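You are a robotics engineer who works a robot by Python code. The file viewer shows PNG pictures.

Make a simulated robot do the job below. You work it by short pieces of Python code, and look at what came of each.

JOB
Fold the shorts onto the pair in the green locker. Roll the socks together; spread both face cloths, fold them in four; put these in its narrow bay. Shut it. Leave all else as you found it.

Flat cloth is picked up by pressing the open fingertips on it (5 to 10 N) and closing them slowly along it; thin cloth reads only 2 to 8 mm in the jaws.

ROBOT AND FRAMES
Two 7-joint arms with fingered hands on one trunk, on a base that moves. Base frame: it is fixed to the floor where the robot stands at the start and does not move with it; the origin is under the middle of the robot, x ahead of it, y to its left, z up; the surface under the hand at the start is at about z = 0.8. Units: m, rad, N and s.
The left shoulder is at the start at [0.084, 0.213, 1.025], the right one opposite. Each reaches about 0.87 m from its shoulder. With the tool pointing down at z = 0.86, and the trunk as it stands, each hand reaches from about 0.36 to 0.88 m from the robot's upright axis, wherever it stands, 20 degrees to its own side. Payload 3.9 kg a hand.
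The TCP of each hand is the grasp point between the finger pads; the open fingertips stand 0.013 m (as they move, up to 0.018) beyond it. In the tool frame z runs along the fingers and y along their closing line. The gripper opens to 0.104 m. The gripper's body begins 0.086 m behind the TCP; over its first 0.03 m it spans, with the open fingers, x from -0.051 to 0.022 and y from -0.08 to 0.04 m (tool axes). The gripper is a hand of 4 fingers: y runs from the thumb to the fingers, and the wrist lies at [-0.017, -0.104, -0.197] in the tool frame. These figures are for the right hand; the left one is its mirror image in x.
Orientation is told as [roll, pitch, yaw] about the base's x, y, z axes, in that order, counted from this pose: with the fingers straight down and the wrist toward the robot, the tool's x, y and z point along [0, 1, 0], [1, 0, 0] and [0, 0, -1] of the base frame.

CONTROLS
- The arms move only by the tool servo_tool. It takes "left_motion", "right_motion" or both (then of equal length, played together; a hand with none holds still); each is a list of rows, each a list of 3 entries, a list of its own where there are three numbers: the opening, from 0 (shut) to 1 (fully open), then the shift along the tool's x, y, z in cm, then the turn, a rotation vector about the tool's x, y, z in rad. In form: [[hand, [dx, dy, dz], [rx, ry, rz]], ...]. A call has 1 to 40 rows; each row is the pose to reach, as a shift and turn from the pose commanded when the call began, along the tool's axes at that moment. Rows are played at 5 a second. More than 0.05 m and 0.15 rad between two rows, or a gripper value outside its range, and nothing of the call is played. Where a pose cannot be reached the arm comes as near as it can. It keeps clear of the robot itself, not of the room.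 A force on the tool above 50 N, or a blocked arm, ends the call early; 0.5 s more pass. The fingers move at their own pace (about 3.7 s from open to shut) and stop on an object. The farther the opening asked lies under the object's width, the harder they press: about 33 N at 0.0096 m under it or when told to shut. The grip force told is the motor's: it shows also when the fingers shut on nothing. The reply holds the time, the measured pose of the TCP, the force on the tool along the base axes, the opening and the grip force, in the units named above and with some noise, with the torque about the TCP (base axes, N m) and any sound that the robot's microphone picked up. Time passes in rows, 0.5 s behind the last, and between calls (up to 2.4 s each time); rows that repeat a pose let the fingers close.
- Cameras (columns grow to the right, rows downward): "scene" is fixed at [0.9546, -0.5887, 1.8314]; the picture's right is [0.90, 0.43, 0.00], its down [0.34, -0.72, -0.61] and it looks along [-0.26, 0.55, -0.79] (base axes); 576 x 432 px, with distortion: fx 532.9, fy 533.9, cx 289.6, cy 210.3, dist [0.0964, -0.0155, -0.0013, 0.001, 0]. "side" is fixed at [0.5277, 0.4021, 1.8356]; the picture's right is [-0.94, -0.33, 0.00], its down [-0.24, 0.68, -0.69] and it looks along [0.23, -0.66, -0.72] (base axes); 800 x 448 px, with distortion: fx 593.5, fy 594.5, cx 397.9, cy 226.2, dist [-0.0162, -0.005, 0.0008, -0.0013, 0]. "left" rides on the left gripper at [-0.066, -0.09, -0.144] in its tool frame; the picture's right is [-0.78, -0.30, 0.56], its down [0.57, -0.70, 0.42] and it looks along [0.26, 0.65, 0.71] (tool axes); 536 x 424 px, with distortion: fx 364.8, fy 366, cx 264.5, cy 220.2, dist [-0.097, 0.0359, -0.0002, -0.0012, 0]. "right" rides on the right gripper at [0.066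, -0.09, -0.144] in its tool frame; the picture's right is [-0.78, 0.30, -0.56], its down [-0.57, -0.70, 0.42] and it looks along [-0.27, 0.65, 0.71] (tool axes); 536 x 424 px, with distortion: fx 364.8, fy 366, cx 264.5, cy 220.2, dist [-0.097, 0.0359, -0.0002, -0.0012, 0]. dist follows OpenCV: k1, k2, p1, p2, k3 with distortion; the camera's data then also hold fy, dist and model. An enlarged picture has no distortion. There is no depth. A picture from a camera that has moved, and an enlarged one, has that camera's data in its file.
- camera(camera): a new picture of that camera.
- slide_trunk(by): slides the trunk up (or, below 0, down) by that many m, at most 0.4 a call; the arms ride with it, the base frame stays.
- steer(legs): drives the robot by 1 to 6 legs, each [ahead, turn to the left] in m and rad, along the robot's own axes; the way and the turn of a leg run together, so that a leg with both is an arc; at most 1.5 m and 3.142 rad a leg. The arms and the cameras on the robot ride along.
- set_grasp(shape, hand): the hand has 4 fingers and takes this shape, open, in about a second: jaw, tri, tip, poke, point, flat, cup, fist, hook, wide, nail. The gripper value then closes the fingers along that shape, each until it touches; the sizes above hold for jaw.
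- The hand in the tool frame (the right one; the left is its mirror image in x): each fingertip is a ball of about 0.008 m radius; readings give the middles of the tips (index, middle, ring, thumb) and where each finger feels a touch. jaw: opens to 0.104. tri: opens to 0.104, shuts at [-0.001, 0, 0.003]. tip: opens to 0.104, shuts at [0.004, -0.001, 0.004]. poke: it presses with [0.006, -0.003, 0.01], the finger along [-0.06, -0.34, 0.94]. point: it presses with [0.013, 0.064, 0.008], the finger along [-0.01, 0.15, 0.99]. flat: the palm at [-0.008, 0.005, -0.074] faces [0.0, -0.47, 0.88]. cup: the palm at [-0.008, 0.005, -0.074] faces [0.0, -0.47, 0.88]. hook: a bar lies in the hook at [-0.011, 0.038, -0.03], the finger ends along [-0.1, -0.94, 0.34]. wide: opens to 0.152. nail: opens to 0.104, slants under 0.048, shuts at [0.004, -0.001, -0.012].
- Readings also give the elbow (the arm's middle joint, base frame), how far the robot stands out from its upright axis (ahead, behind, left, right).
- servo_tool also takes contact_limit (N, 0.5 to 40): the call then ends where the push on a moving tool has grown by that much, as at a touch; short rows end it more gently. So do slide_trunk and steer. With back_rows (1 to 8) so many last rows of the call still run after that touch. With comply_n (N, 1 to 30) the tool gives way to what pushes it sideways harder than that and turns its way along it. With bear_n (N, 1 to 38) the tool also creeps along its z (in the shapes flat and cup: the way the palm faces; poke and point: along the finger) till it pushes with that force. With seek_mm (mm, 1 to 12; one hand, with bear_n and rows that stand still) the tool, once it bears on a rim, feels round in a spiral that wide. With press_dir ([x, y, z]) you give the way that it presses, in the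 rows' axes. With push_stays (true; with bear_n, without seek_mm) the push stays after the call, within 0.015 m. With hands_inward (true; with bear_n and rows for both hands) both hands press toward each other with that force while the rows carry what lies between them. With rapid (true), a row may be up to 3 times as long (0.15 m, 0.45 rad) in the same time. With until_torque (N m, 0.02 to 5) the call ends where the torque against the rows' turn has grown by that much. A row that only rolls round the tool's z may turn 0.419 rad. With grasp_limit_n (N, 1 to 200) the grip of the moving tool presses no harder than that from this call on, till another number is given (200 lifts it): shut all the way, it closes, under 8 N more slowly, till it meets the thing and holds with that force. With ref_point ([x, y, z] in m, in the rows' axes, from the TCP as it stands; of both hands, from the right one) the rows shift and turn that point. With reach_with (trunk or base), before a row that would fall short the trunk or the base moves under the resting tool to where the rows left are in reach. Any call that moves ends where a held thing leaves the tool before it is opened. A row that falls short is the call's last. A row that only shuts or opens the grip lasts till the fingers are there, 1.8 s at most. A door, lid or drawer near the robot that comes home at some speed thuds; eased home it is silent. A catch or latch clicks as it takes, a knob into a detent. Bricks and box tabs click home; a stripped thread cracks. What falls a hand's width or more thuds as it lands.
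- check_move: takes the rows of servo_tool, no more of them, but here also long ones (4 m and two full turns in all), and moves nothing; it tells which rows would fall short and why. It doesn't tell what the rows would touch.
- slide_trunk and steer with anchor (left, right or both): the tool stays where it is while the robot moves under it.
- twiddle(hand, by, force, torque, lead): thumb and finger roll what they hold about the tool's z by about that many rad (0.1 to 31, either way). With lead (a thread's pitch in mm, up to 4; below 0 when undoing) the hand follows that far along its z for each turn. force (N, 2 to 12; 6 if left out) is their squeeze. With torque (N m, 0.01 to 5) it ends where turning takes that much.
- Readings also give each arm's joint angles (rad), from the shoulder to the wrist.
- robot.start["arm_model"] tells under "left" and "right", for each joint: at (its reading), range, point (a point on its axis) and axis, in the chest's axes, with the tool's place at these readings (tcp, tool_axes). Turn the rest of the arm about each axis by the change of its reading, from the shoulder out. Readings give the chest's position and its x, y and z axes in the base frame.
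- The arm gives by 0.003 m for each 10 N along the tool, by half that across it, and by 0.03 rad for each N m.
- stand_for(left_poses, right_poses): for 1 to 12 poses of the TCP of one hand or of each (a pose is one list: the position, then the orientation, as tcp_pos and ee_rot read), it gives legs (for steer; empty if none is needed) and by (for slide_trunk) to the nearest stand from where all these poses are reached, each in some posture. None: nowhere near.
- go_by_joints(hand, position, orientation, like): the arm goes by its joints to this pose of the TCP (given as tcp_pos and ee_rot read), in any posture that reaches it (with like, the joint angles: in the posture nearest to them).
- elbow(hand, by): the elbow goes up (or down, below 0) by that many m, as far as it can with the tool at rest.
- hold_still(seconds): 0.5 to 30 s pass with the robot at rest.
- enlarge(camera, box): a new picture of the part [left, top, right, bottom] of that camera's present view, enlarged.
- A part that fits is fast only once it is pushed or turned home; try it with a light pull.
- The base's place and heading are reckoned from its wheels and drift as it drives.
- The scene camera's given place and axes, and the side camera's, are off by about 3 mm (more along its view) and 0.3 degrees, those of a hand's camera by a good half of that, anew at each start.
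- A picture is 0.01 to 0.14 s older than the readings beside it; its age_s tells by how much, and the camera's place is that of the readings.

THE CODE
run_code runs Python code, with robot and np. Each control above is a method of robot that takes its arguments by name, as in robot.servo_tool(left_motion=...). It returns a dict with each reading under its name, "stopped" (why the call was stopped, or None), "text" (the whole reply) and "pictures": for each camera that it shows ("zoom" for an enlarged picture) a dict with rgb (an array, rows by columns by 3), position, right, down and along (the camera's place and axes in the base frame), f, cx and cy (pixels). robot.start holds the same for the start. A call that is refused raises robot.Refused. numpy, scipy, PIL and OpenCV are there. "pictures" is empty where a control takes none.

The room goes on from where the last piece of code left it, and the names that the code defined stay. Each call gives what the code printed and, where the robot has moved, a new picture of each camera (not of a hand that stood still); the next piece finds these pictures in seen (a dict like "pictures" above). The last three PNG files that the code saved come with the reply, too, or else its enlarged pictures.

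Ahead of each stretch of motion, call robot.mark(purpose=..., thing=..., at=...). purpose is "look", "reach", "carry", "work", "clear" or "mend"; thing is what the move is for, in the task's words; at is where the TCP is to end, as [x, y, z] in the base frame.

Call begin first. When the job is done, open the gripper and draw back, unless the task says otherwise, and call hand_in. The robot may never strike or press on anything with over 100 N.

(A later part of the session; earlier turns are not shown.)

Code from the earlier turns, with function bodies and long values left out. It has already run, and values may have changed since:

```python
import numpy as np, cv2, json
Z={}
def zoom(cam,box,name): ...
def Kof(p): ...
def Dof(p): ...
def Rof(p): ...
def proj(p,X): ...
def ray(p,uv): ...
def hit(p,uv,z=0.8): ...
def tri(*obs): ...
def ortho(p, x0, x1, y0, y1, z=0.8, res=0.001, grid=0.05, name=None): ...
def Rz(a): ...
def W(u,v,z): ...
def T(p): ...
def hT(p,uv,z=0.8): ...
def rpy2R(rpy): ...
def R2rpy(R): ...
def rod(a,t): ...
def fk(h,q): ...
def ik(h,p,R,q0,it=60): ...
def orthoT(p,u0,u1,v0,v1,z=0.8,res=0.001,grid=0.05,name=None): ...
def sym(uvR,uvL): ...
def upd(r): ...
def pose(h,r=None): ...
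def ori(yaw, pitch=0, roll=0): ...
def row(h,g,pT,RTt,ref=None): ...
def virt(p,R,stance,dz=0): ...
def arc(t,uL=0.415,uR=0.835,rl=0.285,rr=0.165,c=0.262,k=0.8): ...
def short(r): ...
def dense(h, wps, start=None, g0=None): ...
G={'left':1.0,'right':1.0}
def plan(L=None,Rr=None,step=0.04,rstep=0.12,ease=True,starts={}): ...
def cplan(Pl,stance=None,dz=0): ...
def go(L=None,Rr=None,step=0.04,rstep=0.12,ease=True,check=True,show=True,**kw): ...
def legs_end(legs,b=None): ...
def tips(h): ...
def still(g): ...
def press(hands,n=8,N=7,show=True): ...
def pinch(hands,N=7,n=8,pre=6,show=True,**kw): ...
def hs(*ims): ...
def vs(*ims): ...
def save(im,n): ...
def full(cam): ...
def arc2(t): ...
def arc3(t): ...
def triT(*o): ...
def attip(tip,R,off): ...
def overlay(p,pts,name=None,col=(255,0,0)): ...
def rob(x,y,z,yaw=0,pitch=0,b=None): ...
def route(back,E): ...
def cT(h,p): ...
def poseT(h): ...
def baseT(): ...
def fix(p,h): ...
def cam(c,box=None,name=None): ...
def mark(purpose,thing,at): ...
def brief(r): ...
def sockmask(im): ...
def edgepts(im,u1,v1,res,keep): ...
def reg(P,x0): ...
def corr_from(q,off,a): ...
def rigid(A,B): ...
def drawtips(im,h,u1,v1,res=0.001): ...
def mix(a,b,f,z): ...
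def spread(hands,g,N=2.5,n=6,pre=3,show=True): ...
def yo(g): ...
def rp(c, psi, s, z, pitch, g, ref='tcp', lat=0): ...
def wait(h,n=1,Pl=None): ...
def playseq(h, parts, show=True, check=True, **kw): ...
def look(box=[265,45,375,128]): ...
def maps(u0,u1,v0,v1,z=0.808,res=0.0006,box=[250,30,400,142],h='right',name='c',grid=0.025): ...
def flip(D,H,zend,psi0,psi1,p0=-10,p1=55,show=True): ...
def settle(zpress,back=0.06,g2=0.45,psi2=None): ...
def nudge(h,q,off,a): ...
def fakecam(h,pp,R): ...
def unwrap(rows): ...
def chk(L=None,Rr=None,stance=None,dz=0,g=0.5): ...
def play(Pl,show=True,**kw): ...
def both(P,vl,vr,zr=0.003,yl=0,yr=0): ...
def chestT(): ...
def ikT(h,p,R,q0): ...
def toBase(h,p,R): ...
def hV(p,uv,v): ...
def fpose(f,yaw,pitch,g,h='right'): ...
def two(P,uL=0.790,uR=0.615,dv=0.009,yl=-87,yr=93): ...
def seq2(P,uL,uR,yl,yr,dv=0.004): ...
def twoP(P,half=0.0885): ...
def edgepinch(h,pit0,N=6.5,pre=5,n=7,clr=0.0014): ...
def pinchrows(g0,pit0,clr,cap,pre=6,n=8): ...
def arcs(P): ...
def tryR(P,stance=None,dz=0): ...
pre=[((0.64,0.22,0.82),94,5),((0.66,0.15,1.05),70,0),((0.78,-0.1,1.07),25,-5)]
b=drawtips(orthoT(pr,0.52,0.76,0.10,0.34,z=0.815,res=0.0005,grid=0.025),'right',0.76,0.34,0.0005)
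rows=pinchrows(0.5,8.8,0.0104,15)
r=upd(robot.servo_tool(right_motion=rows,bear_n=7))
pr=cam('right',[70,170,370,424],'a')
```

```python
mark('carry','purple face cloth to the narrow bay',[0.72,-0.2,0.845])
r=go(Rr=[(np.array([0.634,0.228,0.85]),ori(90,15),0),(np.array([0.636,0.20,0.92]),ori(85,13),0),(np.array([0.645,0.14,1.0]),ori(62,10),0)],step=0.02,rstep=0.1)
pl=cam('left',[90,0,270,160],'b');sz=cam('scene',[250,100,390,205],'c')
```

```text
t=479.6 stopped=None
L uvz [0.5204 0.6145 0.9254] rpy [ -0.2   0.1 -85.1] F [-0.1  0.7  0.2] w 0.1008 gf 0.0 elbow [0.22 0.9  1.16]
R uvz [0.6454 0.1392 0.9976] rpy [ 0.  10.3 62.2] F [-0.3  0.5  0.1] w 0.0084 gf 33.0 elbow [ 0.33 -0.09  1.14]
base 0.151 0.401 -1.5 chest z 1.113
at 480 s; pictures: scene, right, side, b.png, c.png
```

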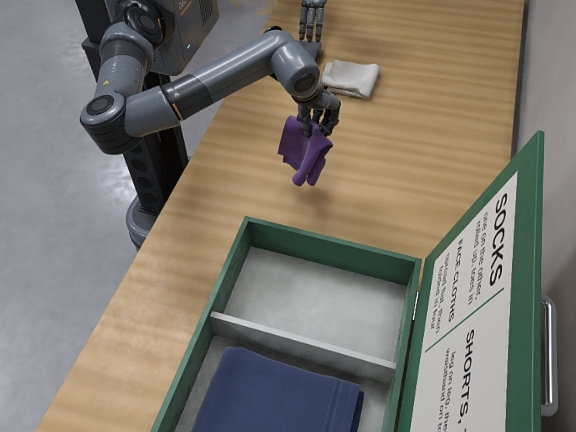

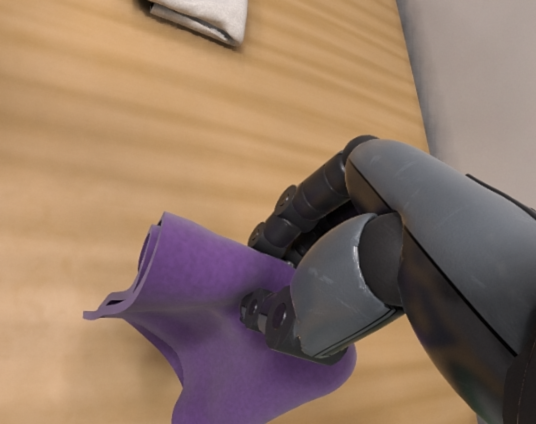

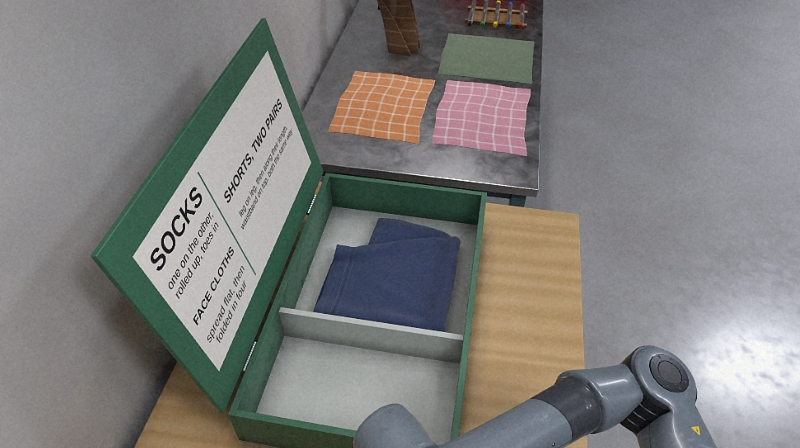

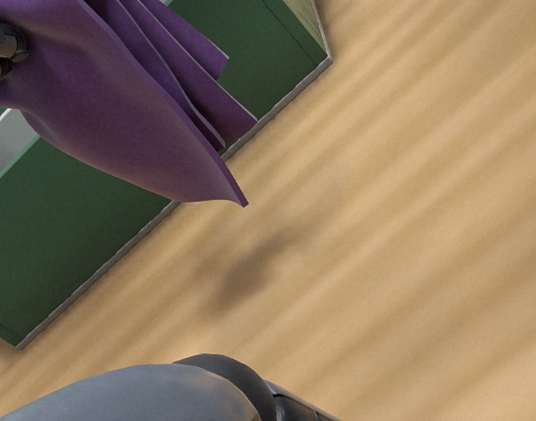

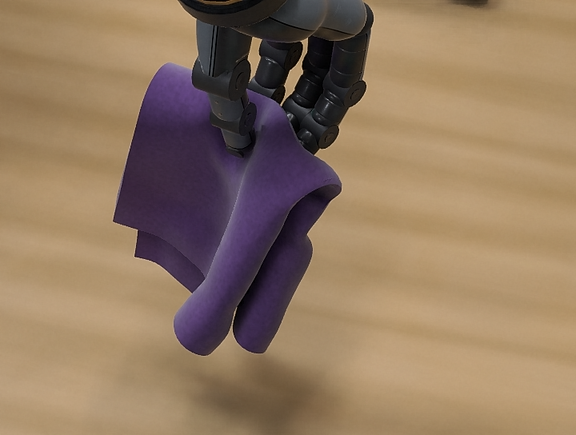

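```python
r=go(Rr=[(np.array([0.655,0.06,1.058]),ori(42,7),0),(np.array([0.675,-0.09,1.07]),ori(16,3),0),(np.array([0.682,-0.183,1.045]),ori(2,2),0),(np.array([0.682,-0.188,0.99]),ori(0,2),0)],step=0.028,rstep=0.1)
sd=cam('side',[260,250,540,448],'a');sz=cam('scene',[190,190,430,370],'b');print([l for l in r['text'].split('\n') if 'joint angles' in l])
```

```text
t=483.8 stopped=None
L uvz [0.5205 0.6144 0.9253] rpy [ -0.2   0.1 -85.1] F [0.4 0.7 0.2] w 0.1008 gf 0.0 elbow [0.22 0.9  1.16]
R uvz [ 0.6823 -0.1884  0.9885] rpy [-0.   2.2  0.1] F [-0.1  0.8 -0.3] w 0.0066 gf 32.8 elbow [ 0.25 -0.1   1.19]
base 0.151 0.401 -1.5 chest z 1.113
['left_joint angles: [2.532, 2.201, -2.56, 2.51, 2.049, -1.082, -0.833]', 'right_joint angles: [0.468, 1.836, -0.494, 1.546, 1.873, -0.941, -0.056]']
at 484 s; pictures: scene, right, side, a.png, b.png
```

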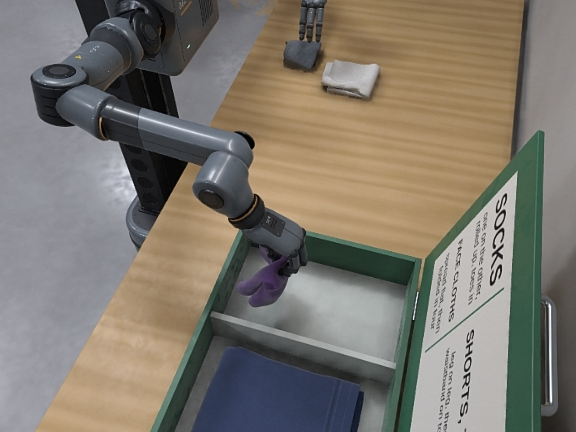

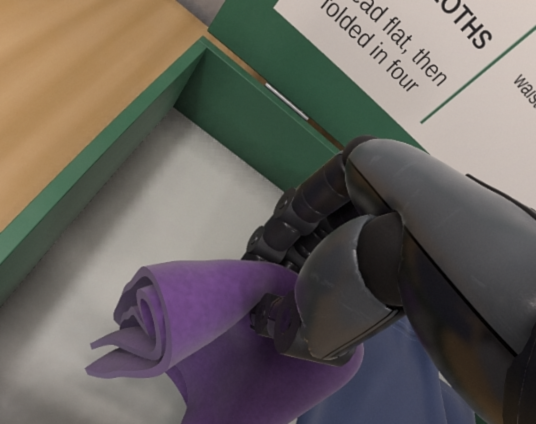

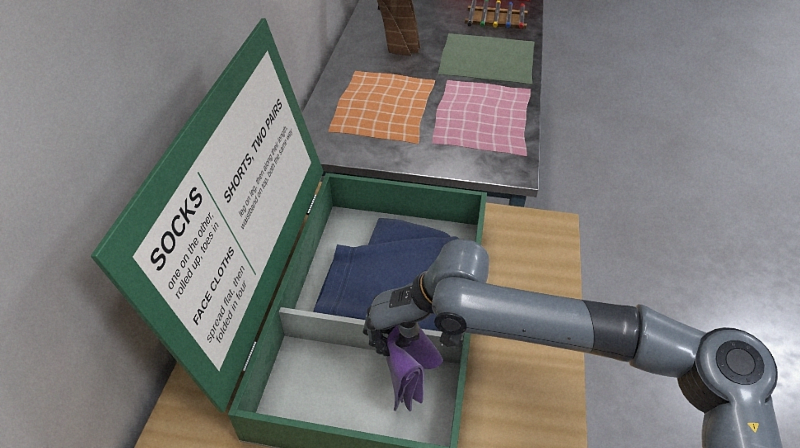

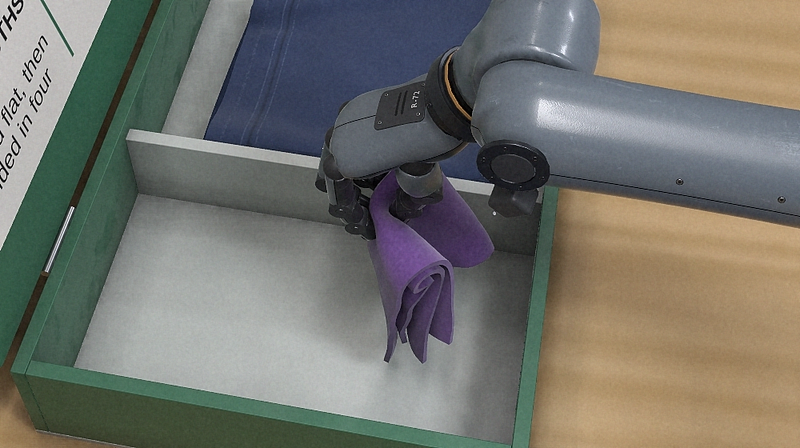

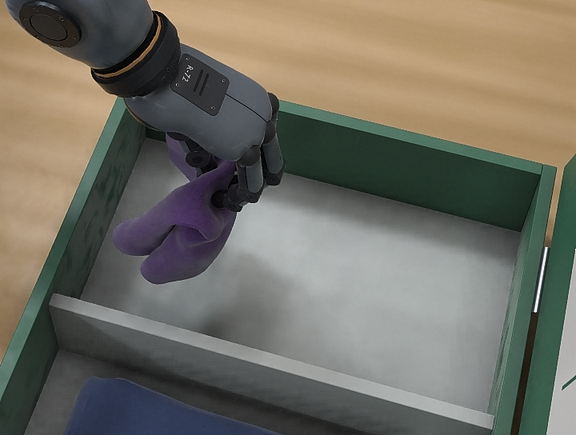

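```python
sd=Z['a'];sz=Z['b'];pr=cam('right')
for a in [(387,361),(423,362),(453,343)]:
    for b in [(86,372),(92,346)]:
        print(a,b,triT((sd,a),(pr,b)))
print('tube',triT((sd,(490,258)),(sz,(115,240))),triT((sd,(465,264)),(sz,(145,275))))
print('bay corner floor (right cam)',np.round(hT(pr,(173,107),0.812),3),'scene',np.round(hT(sz,(521,232),0.812),3),'side',np.round(hT(sd,(75,366),0.812),3))
print('rim inner corner (right cam)',np.round(hT(pr,(205,47),0.903),3),'scene',np.round(hT(sz,(543,171),0.903),3))
```

```text
(387, 361) (86, 372) (array([ 0.6536, -0.1514,  0.8765]), array([0.0221, 0.0221]))
(387, 361) (92, 346) (array([ 0.6602, -0.1467,  0.8833]), array([0.0152, 0.0152]))
(423, 362) (86, 372) (array([ 0.6384, -0.1493,  0.8919]), array([0.0091, 0.0091]))
(423, 362) (92, 346) (array([ 0.6434, -0.1422,  0.9079]), array([0.003, 0.003]))
(453, 343) (86, 372) (array([ 0.6237, -0.1426,  0.9453]), array([0.0013, 0.0013]))
(453, 343) (92, 346) (array([ 0.6273, -0.136 ,  0.9612]), array([0.0033, 0.0033]))
tube (array([ 0.6078, -0.2494,  0.8915]), array([0.002, 0.002])) (array([ 0.6316, -0.2582,  0.8596]), array([0.0014, 0.0014]))
bay corner floor (right cam) [ 0.928 -0.075  0.812] scene [ 0.933 -0.097  0.812] side [ 0.931 -0.136  0.812]
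rim inner corner (right cam) [ 0.934 -0.071  0.903] scene [ 0.935 -0.089  0.903]
at 484 s; pictures: none, as the robot has not moved
```

```python
r=go(Rr=[(np.array([0.672,-0.18,0.952]),ori(0,5),0),(np.array([0.686,-0.178,0.917]),ori(0,10),0),(np.array([0.712,-0.178,0.88]),ori(0,16),0),(np.array([0.742,-0.178,0.852]),ori(0,22),0)],step=0.014,rstep=0.07)
sd=cam('side',[300,300,510,448],'a');sz=cam('scene',[210,210,370,330],'b')
```

```text
t=487.6 stopped=None
L uvz [0.5203 0.6145 0.9254] rpy [ -0.2   0.1 -85.1] F [0.3 0.8 0.2] w 0.1008 gf 0.0 elbow [0.22 0.9  1.16]
R uvz [ 0.7425 -0.1772  0.8533] rpy [-0.  21.7  0.3] F [0.3 0.4 0.7] w 0.0042 gf 32.8 elbow [ 0.39 -0.06  1.08]
base 0.151 0.401 -1.5 chest z 1.113
at 488 s; pictures: scene, right, side, a.png, b.png
```

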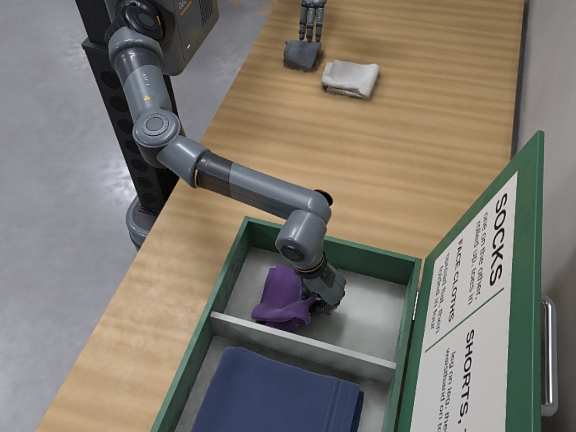

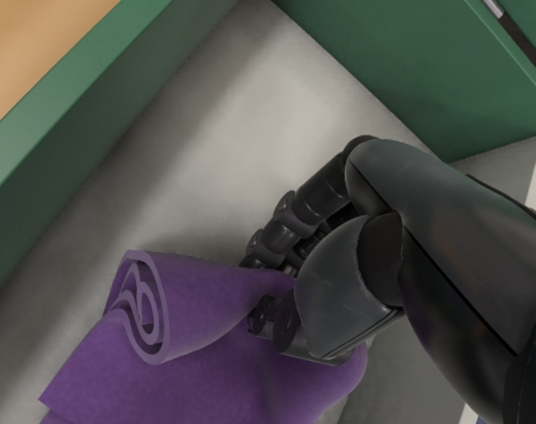

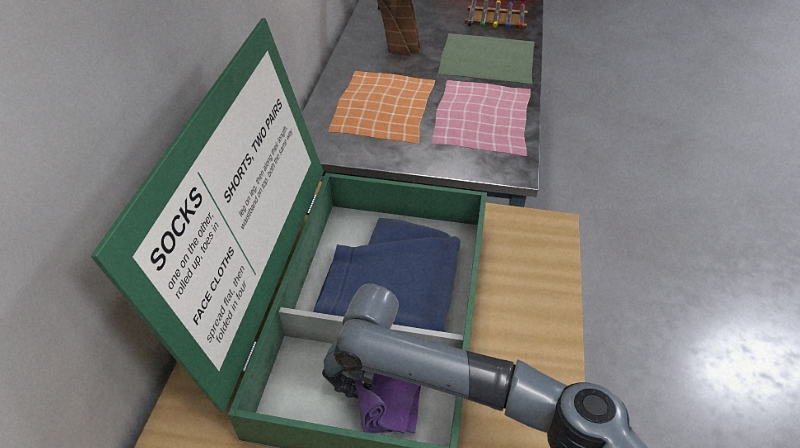

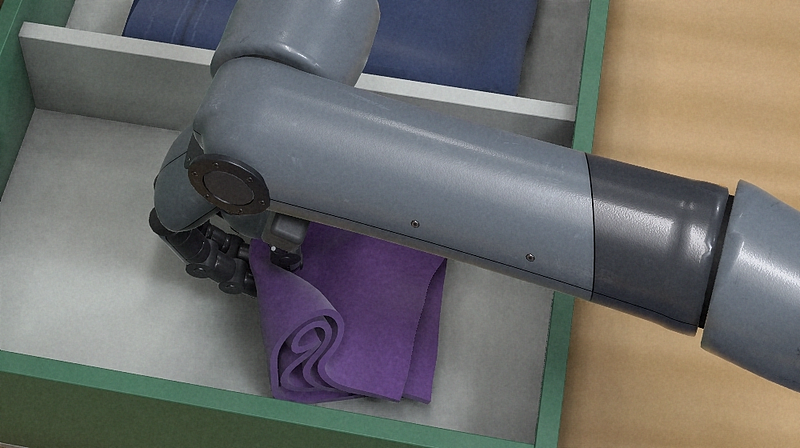

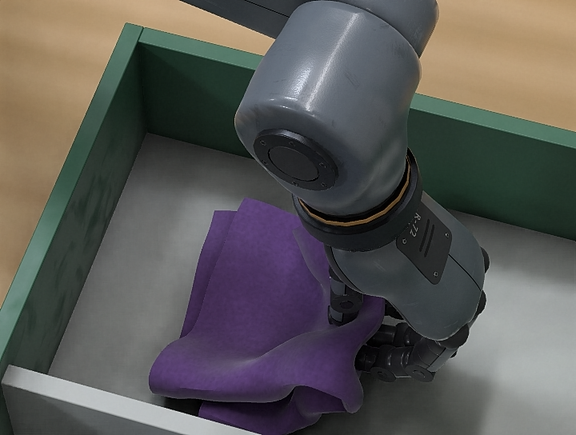

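```python
mark('clear','purple face cloth',[0.79,-0.17,0.96])
P=[(0.747,0.852,22,0.12),(0.755,0.852,21,0.24),(0.765,0.853,19,0.36),(0.778,0.855,16,0.45),(0.792,0.861,13,0.5),(0.802,0.876,9,0.5),(0.803,0.90,5,0.5),(0.798,0.93,2,0.5),(0.79,0.96,0,0.5)]
Pl={'right':[(np.array([u,-0.177,z]),ori(0,p),g) for u,z,p,g in P]}
c=cplan(Pl);print(c)
if not c:r=play(Pl)
sd=cam('side',[300,300,510,448],'a');sz=cam('scene',[210,210,370,330],'b')
```

```text
t=489.9 stopped=None
L uvz [0.5204 0.6146 0.9253] rpy [ -0.2   0.1 -85.1] F [0.5 1.3 0. ] w 0.1008 gf 0.0 elbow [0.22 0.9  1.16]
R uvz [ 0.7899 -0.1776  0.96  ] rpy [-0.2  0.  -0.3] F [-0.3  0.5  0.5] w 0.0507 gf 0.1 elbow [ 0.35 -0.08  1.11]
base 0.151 0.401 -1.5 chest z 1.113
at 490 s; pictures: scene, right, side, a.png, b.png
```

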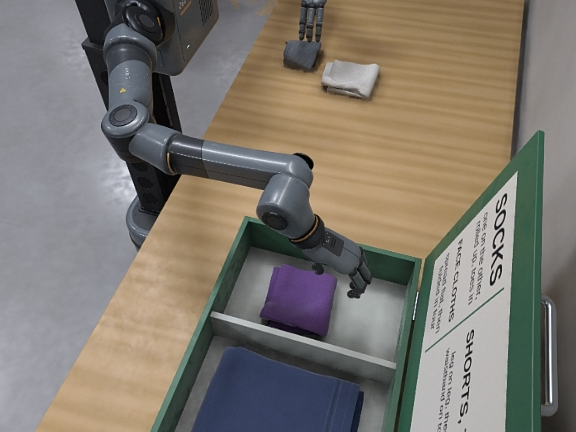

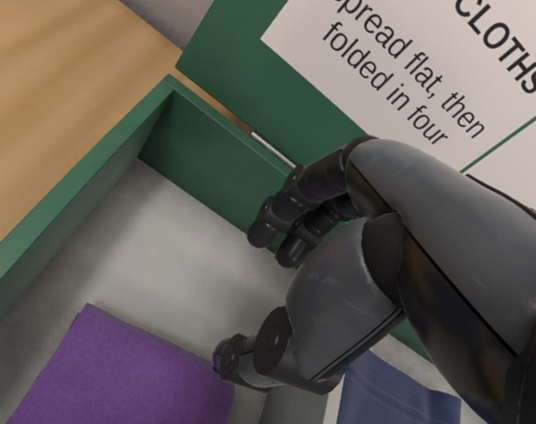

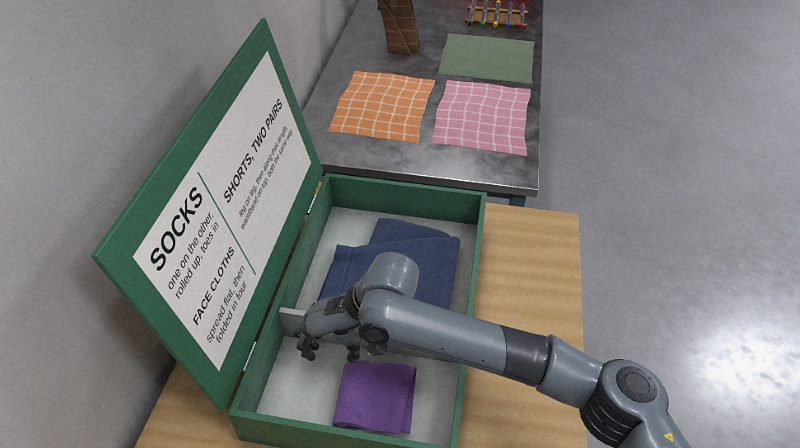

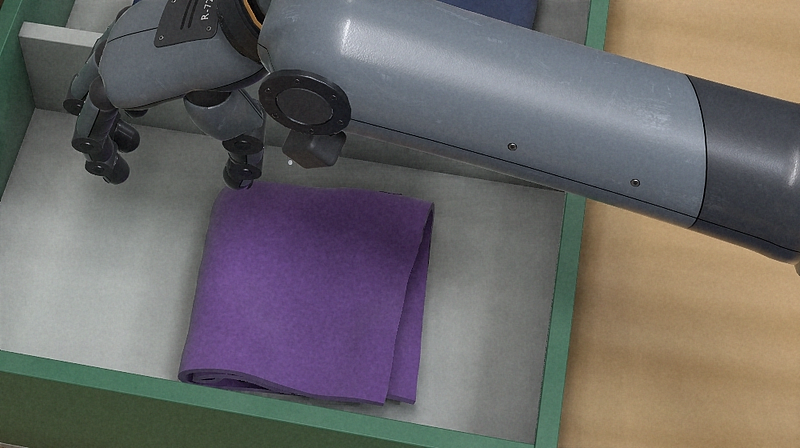

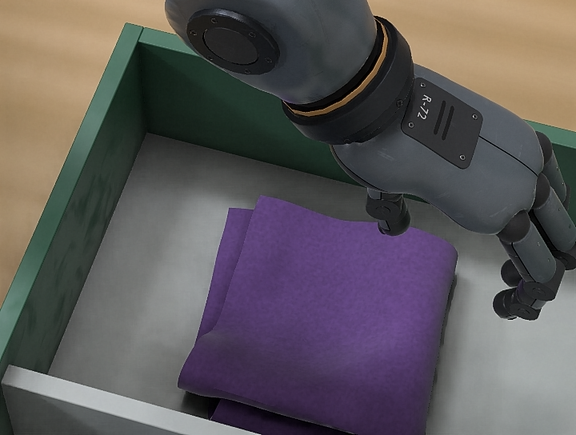

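```python
sd=Z['a'];sz=Z['b']
print('top corner',triT((sd,(386,403)),(sz,(260,196))));print('third corner',triT((sd,(415,402)),(sz,(229,208))));print('tube end',triT((sd,(433,204)),(sz,(178,385))));print('fold left',triT((sd,(179,376)),(sz,(457,252))))
print('lower tube end',np.round(hT(sz,(215,410),0.82),3))
for yaw in (-4,10):
    P=[((0.72,0.1,1.0),10,0),((0.70,0.45,0.93),yaw+10,0),((0.713,0.565,0.86),yaw,9),((0.713,0.565,0.82),yaw,15),((0.69,0.53,1.0),yaw+5,10),((0.68,0.1,1.06),0,5)]
    print(yaw,tryR(P))
print(poseT('left')[0])
```

```text
top corner (array([ 0.6617, -0.1345,  0.8336]), array([0.0005, 0.0005]))
third corner (array([ 0.6451, -0.1426,  0.8244]), array([0.0003, 0.0003]))
tube end (array([ 0.6551, -0.2682,  0.8341]), array([0.0003, 0.0003]))
fold left (array([ 0.7855, -0.1327,  0.8244]), array([0., 0.]))
lower tube end [ 0.677 -0.271  0.82 ]
-4 ok
10 ok
[0.5204 0.6146 0.9253]
at 490 s; pictures: scene, side
```

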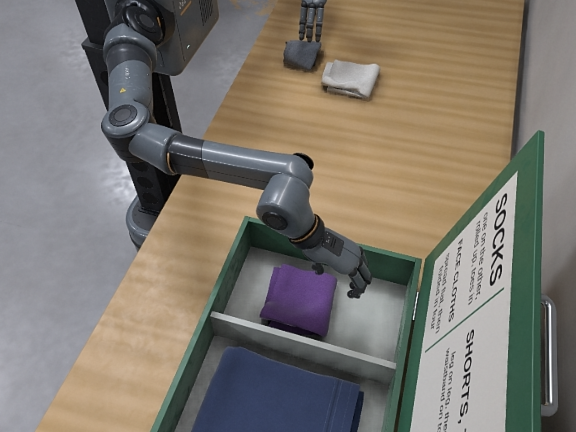

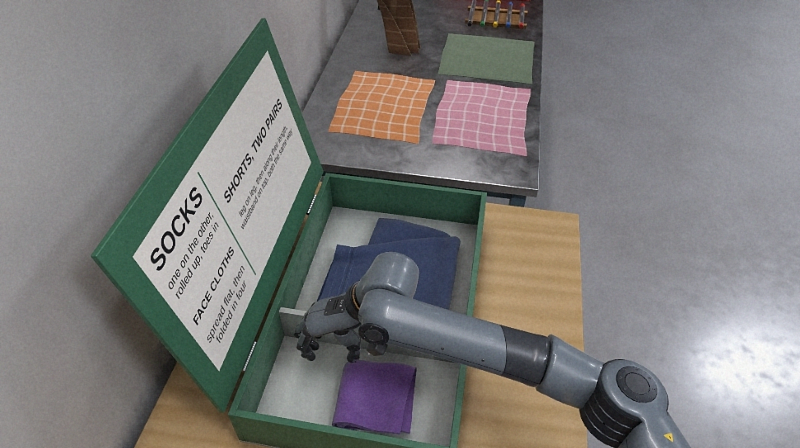

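```python
pl=cam('left',[290,215,510,424],'a');sz=cam('scene',[272,28,332,73],'b')
a=orthoT(cam('left'),0.40,0.60,0.52,0.72,z=0.83,res=0.0005,grid=0.025);b=orthoT(sz,0.40,0.60,0.52,0.72,z=0.83,res=0.0005,grid=0.025)
save(hs(drawtips(a,'left',0.60,0.72,0.0005),b),'c')
p0=cam('left')
for uv,z in [((491,340),0.802),((475,345),0.808),((403,236),0.825),((464,294),0.84),((309,305),0.82)]:print(uv,np.round(hT(p0,uv,z),3))
```

```text
(491, 340) [0.441 0.65  0.802]
(475, 345) [0.451 0.65  0.808]
(403, 236) [0.455 0.568 0.825]
(464, 294) [0.441 0.629 0.84 ]
(309, 305) [0.543 0.579 0.82 ]
at 490 s; pictures: a.png, b.png, c.png
```

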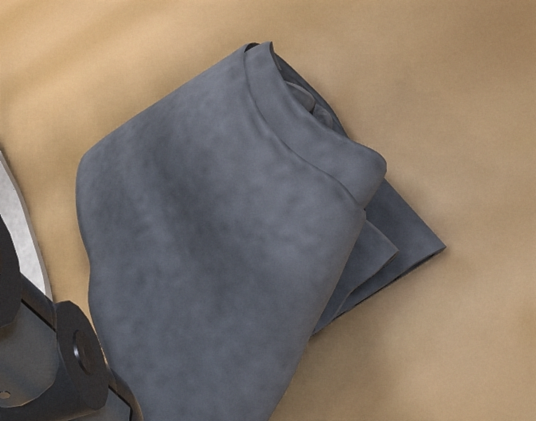

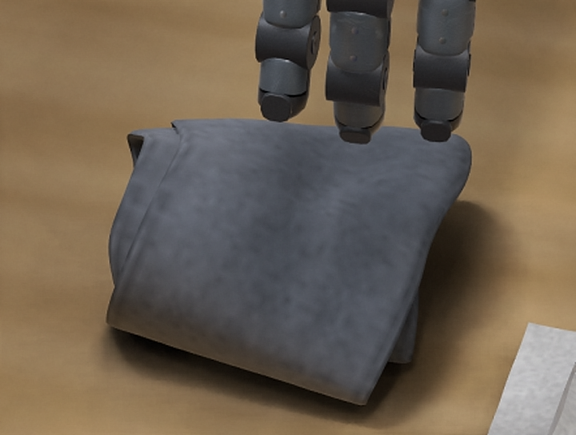

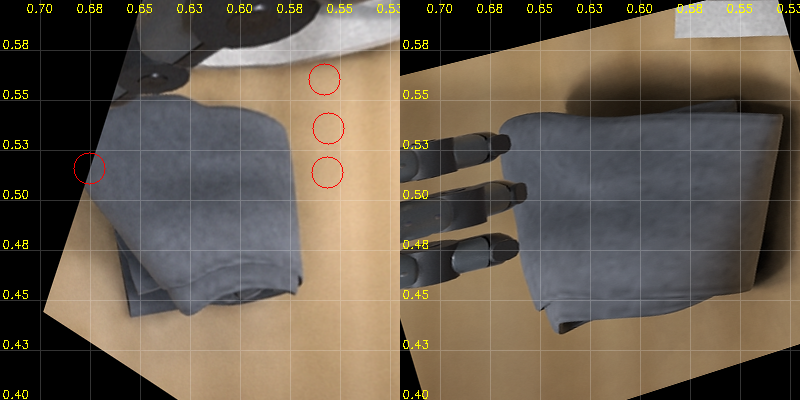

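```python
mark('reach','white face cloth, at its fold',[0.713,0.565,0.865])
Lw=[(np.array([0.512,0.616,0.91]),ori(-84),1.0),(np.array([0.499,0.617,0.885]),ori(-81),1.0),(np.array([0.493,0.617,0.868]),ori(-80),1.0),(np.array([0.492,0.617,0.865]),ori(-80),1.0)]
Rw=[(np.array([0.765,-0.06,0.99]),ori(2,1),0.5),(np.array([0.73,0.25,0.96]),ori(5,4),0.5),(np.array([0.716,0.52,0.90]),ori(0,8),0.5),(np.array([0.714,0.565,0.868]),ori(-2,8.8),0.5)]
r=go(L=Lw,Rr=Rw,step=0.04,rstep=0.11)
pr=cam('right');pl=cam('left')
b=drawtips(orthoT(pr,0.60,0.82,0.46,0.68,z=0.82,res=0.0005,grid=0.025),'right',0.82,0.68,0.0005)
a=drawtips(orthoT(pl,0.40,0.62,0.52,0.72,z=0.82,res=0.0005,grid=0.025),'left',0.62,0.72,0.0005)
save(hs(b,a),'a');print([l for l in r['text'].split('\n') if 'joint angles' in l])
```

```text
Traceback (most recent call last):
  File "code180", line 4, in <module>
    r=go(L=Lw,Rr=Rw,step=0.04,rstep=0.11)
  File "code10", line 58, in go
    if c: raise RuntimeError('not played: '+c)
          ^^^^^^^^^^^^^^^^^^^^^^^^^^^^^^^^^^^^
RuntimeError: not played: L:row 2, 3, 4, 5, 6, 7, 8, 9, 10, 11, 12, 13, 14, 15, 16, 17, 18, 19, 20, 21, 22 (row 2: joint 3, 4 at its end (
at 490 s; pictures: scene, side
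```

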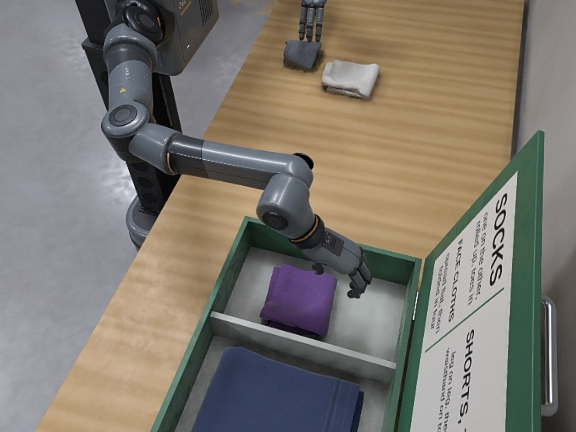

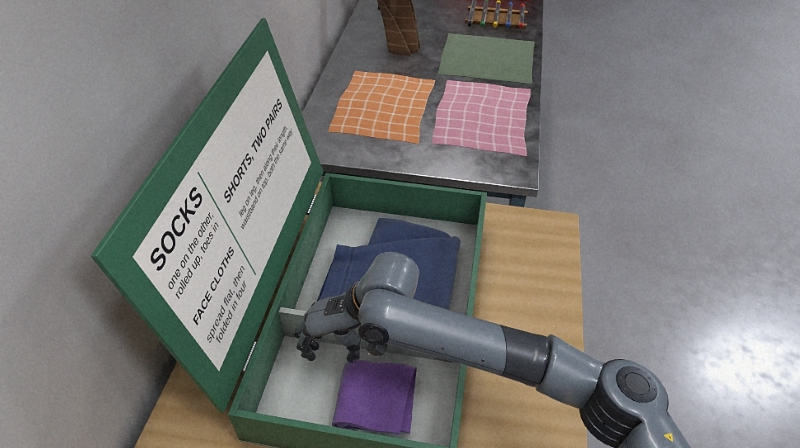

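```python
Lw=[(np.array([0.519,0.63,0.925]),ori(-85),1.0),(np.array([0.515,0.675,0.925]),ori(-83),1.0),(np.array([0.511,0.712,0.925]),ori(-80),1.0),(np.array([0.51,0.715,0.925]),ori(-80),1.0)]
r=go(L=Lw,Rr=Rw,step=0.04,rstep=0.11)
pr=cam('right');pl=cam('left')
b=drawtips(orthoT(pr,0.60,0.82,0.46,0.68,z=0.82,res=0.0005,grid=0.025),'right',0.82,0.68,0.0005)
a=drawtips(orthoT(pl,0.40,0.62,0.52,0.72,z=0.82,res=0.0005,grid=0.025),'left',0.62,0.72,0.0005)
save(hs(b,a),'a');print([l for l in r['text'].split('\n') if 'joint angles' in l])
```

```text
t=494.7 stopped=None
L uvz [0.5098 0.7156 0.9249] rpy [  0.   -0.1 -80.1] F [ 0.3  0.8 -0.2] w 0.1008 gf 0.0 elbow [0.16 0.89 1.16]
R uvz [0.7136 0.566  0.8721] rpy [ 0.1  8.9 -1.9] F [0.2 0.6 0.3] w 0.0507 gf 0.1 elbow [0.51 0.23 1.05]
base 0.151 0.401 -1.5 chest z 1.113
['left_joint angles: [2.014, 2.342, -2.065, 2.395, 2.213, -1.197, -1.098]', 'right_joint angles: [1.335, 0.154, -1.227, 1.398, 0.808, -1.539, 1.468]']
at 495 s; pictures: scene, right, left, side, a.png
```

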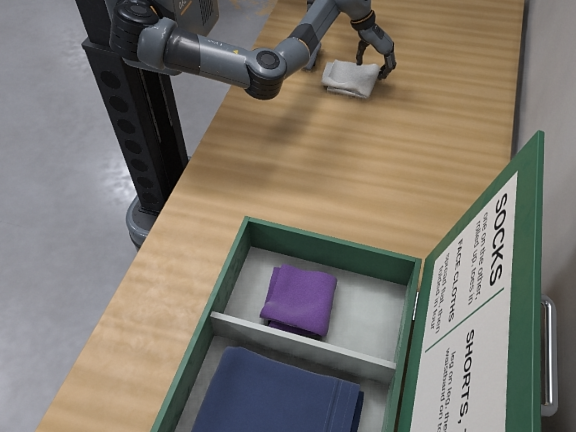

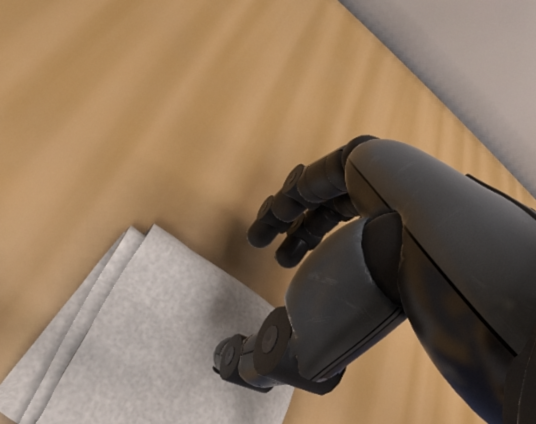

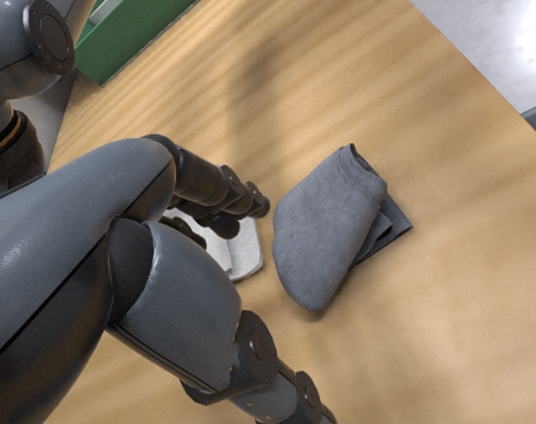

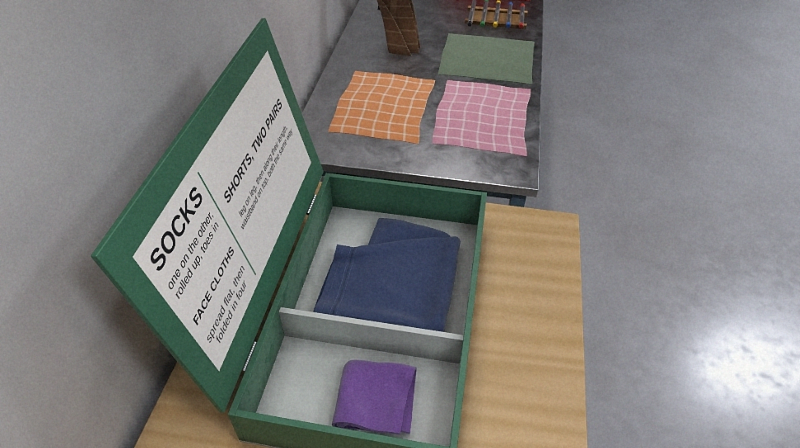

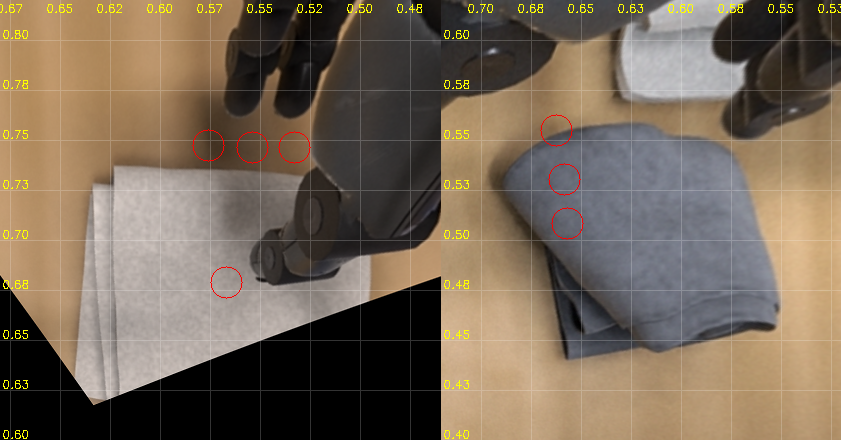

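```python
r=go(Rr=[(np.array([0.716,0.565,0.848]),ori(-2,8.8),0.5),(np.array([0.716,0.564,0.828]),ori(-2,8.8),0.5)],step=0.012,show=False)
rows=pinchrows(0.5,8.8,0.0104,15)
r=upd(robot.servo_tool(right_motion=rows,bear_n=7));brief(r)
if not r['stopped']:G['right']=0.0
pr=cam('right',[70,170,370,424],'a');sz=cam('scene',[312,40,412,115],'c')
```

```text
t=499.8 stopped=None
L uvz [0.5094 0.7152 0.9253] rpy [  0.1  -0.1 -80.1] F [ 0.1  0.7 -0.4] w 0.1008 gf 0.0 elbow [0.16 0.89 1.16]
R uvz [0.7158 0.5636 0.8226] rpy [ 0.3 14.6 -1.9] F [1.4 0.1 7.5] w 0.0162 gf 33.4 elbow [0.5  0.23 1.04]
base 0.151 0.401 -1.5 chest z 1.113
at 500 s; pictures: scene, right, side, a.png, c.png
```

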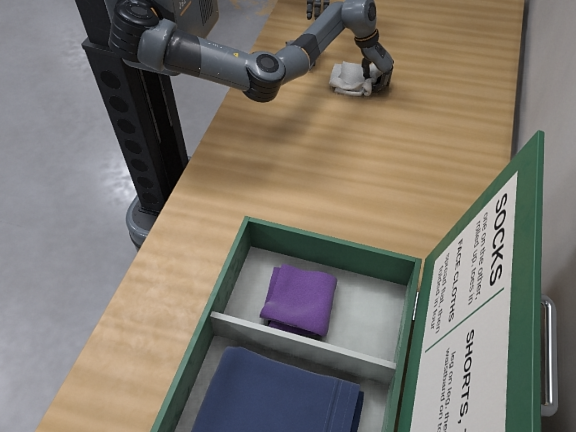

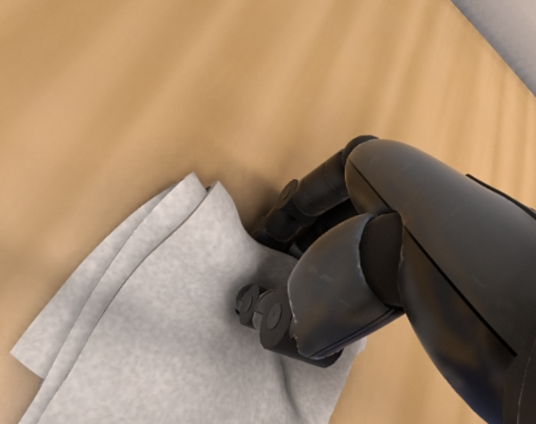

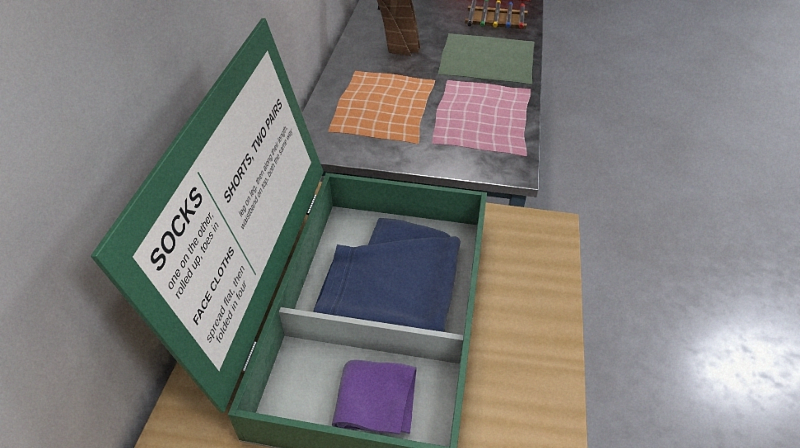

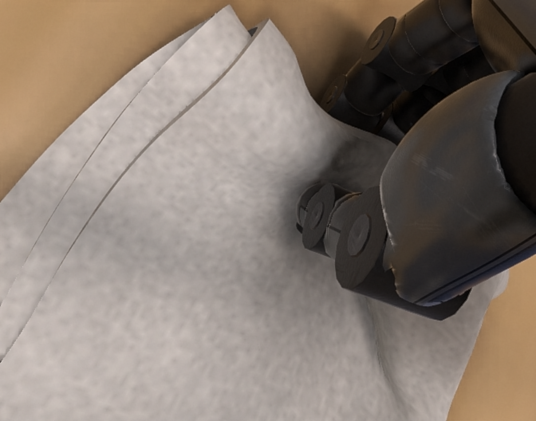

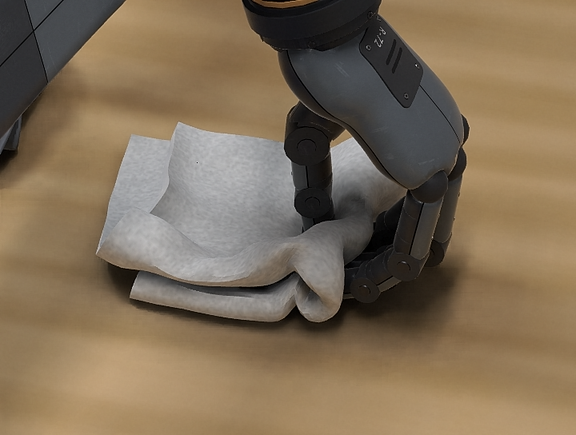

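```python
mark('carry','white face cloth to the narrow bay',[0.74,-0.18,0.87])
r=go(Rr=[(np.array([0.712,0.562,0.85]),ori(-2,15),0),(np.array([0.698,0.545,0.92]),ori(0,13),0),(np.array([0.69,0.44,1.0]),ori(2,9),0),(np.array([0.69,0.22,1.055]),ori(2,6),0)],step=0.026,rstep=0.1)
sz=cam('scene',[270,60,410,165],'c')
```

```text
t=504.3 stopped=None
L uvz [0.5098 0.7151 0.9252] rpy [  0.   -0.1 -80.1] F [ 0.2  0.9 -0.5] w 0.1008 gf 0.1 elbow [0.16 0.89 1.16]
R uvz [0.6898 0.2204 1.0522] rpy [-0.1  6.5  1.8] F [-0.2  0.1  0. ] w 0.0126 gf 32.5 elbow [ 0.41 -0.05  1.11]
base 0.151 0.401 -1.5 chest z 1.113
at 504 s; pictures: scene, right, side, c.png
```

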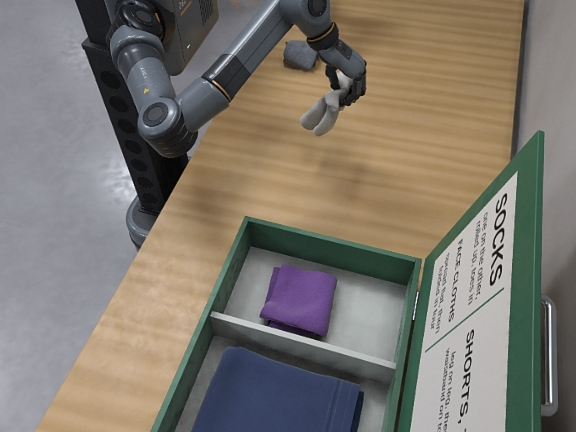

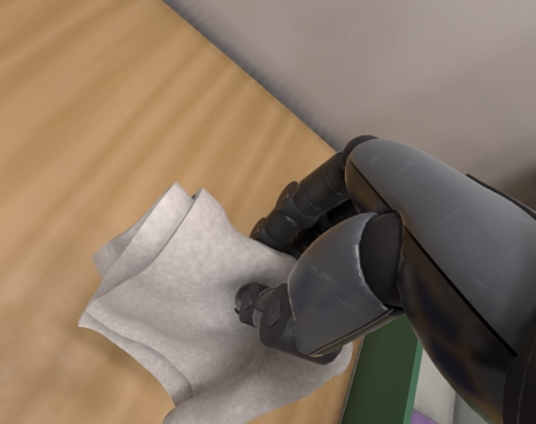

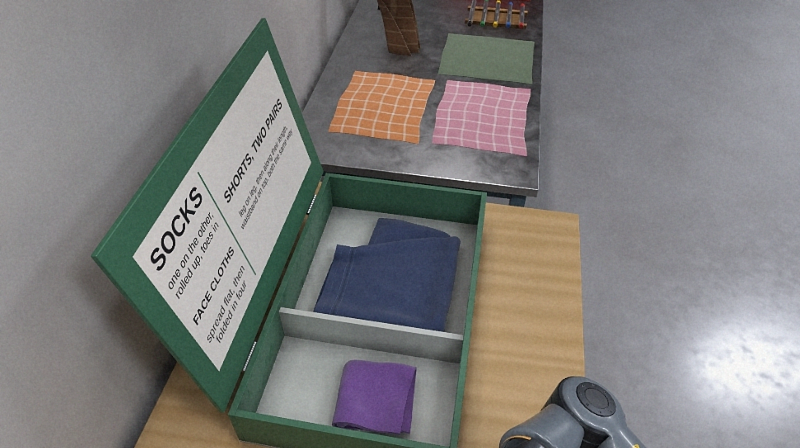

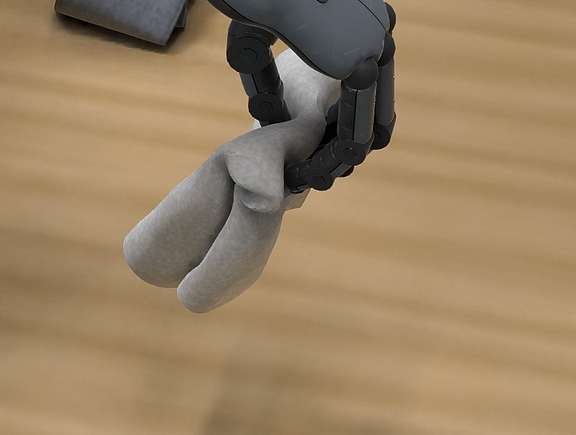

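```python
r=go(Rr=[(np.array([0.69,0.0,1.065]),ori(1,4),0),(np.array([0.69,-0.15,1.05]),ori(0,4),0),(np.array([0.69,-0.181,0.99]),ori(0,6),0),(np.array([0.692,-0.181,0.955]),ori(0,8),0)],step=0.028,rstep=0.1)
sd=cam('side',[300,280,510,448],'a');sz=cam('scene',[210,200,380,335],'b')
```

```text
t=509.8 stopped=None
L uvz [0.5101 0.7151 0.9249] rpy [  0.    0.  -80.1] F [ 0.1  1.  -0.7] w 0.1008 gf 0.1 elbow [0.16 0.89 1.17]
R uvz [ 0.6932 -0.1812  0.9545] rpy [-0.   8.   0.2] F [-0.5  0.8  0. ] w 0.0108 gf 33.0 elbow [ 0.28 -0.11  1.12]
base 0.151 0.401 -1.5 chest z 1.112
at 510 s; pictures: scene, right, side, a.png, b.png
```

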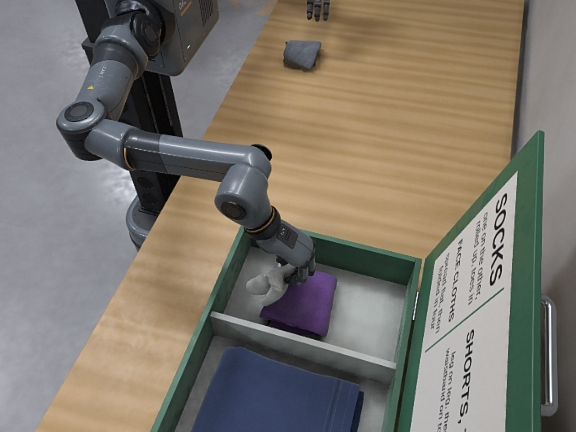

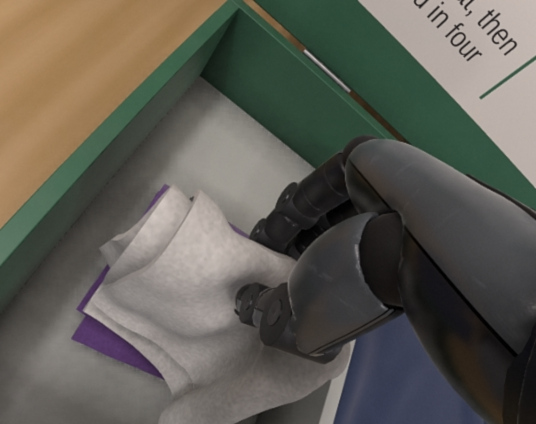

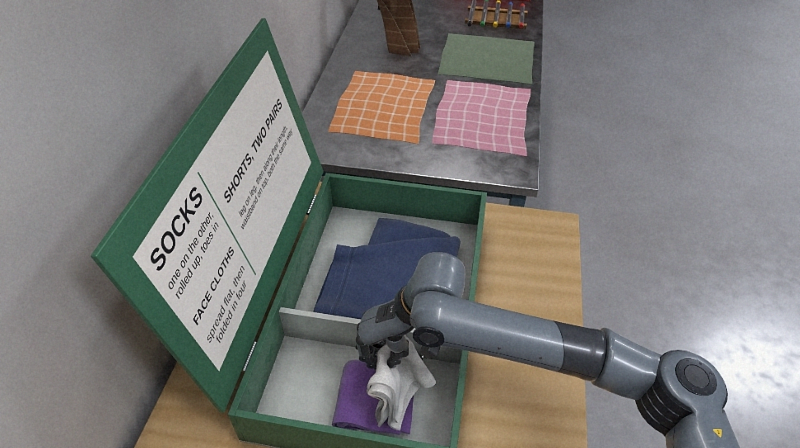

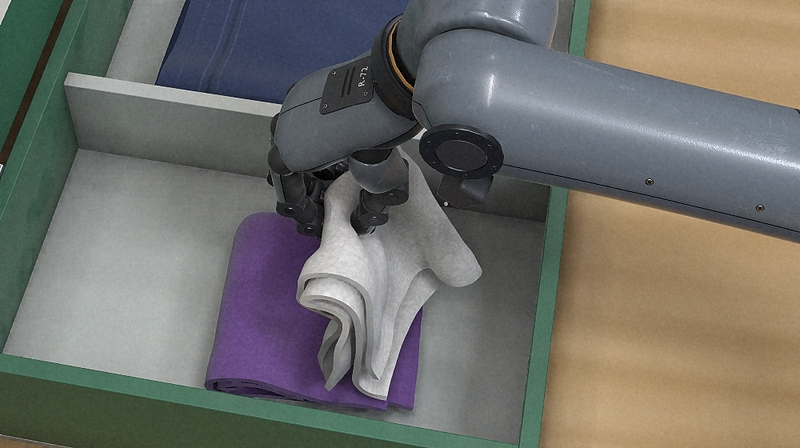

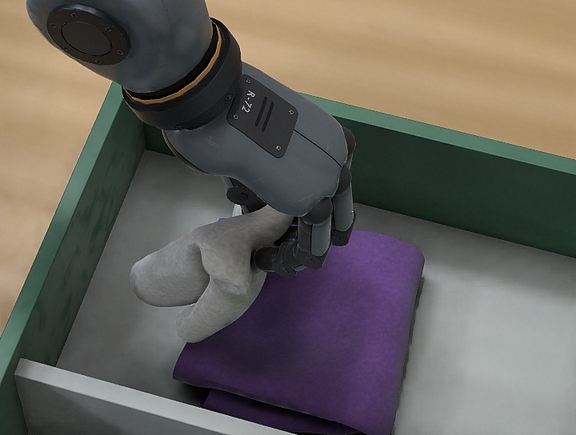

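```python
sd=Z['a'];sz=Z['b'];pr=cam('right')
print('low corner',triT((sd,(329,390)),(pr,(98,250))));print('third',triT((sd,(386,399)),(pr,(81,310))))
print('tube upper',triT((sd,(481,274)),(sz,(131,275))));print('tube lower',triT((sd,(440,284)),(sz,(180,338))))
```

```text
low corner (array([ 0.6897, -0.1083,  0.8984]), array([0.0047, 0.0047]))
third (array([ 0.6578, -0.1185,  0.8813]), array([0.0018, 0.0018]))
tube upper (array([ 0.6133, -0.2242,  0.8672]), array([0., 0.]))
tube lower (array([ 0.645 , -0.2359,  0.8215]), array([0.0029, 0.0029]))
at 510 s; pictures: none, as the robot has not moved
```

```python
r=go(Rr=[(np.array([0.686,-0.184,0.936]),ori(0,11),0),(np.array([0.70,-0.185,0.912]),ori(0,16),0),(np.array([0.722,-0.185,0.889]),ori(0,20),0),(np.array([0.741,-0.185,0.873]),ori(0,23),0)],step=0.012,rstep=0.07)
sd=cam('side',[300,300,510,448],'a');sz=cam('scene',[210,210,370,330],'b')
```

```text
t=512.9 stopped=None
L uvz [0.5093 0.7153 0.9251] rpy [  0.   -0.1 -80.1] F [-0.   1.  -0.1] w 0.1008 gf 0.1 elbow [0.16 0.88 1.16]
R uvz [ 0.7417 -0.1847  0.874 ] rpy [-0.1 22.7 -0.3] F [0.  0.2 0.4] w 0.0096 gf 32.9 elbow [ 0.4  -0.05  1.08]
base 0.151 0.401 -1.5 chest z 1.112
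at 513 s; pictures: scene, right, side, a.png, b.png
```

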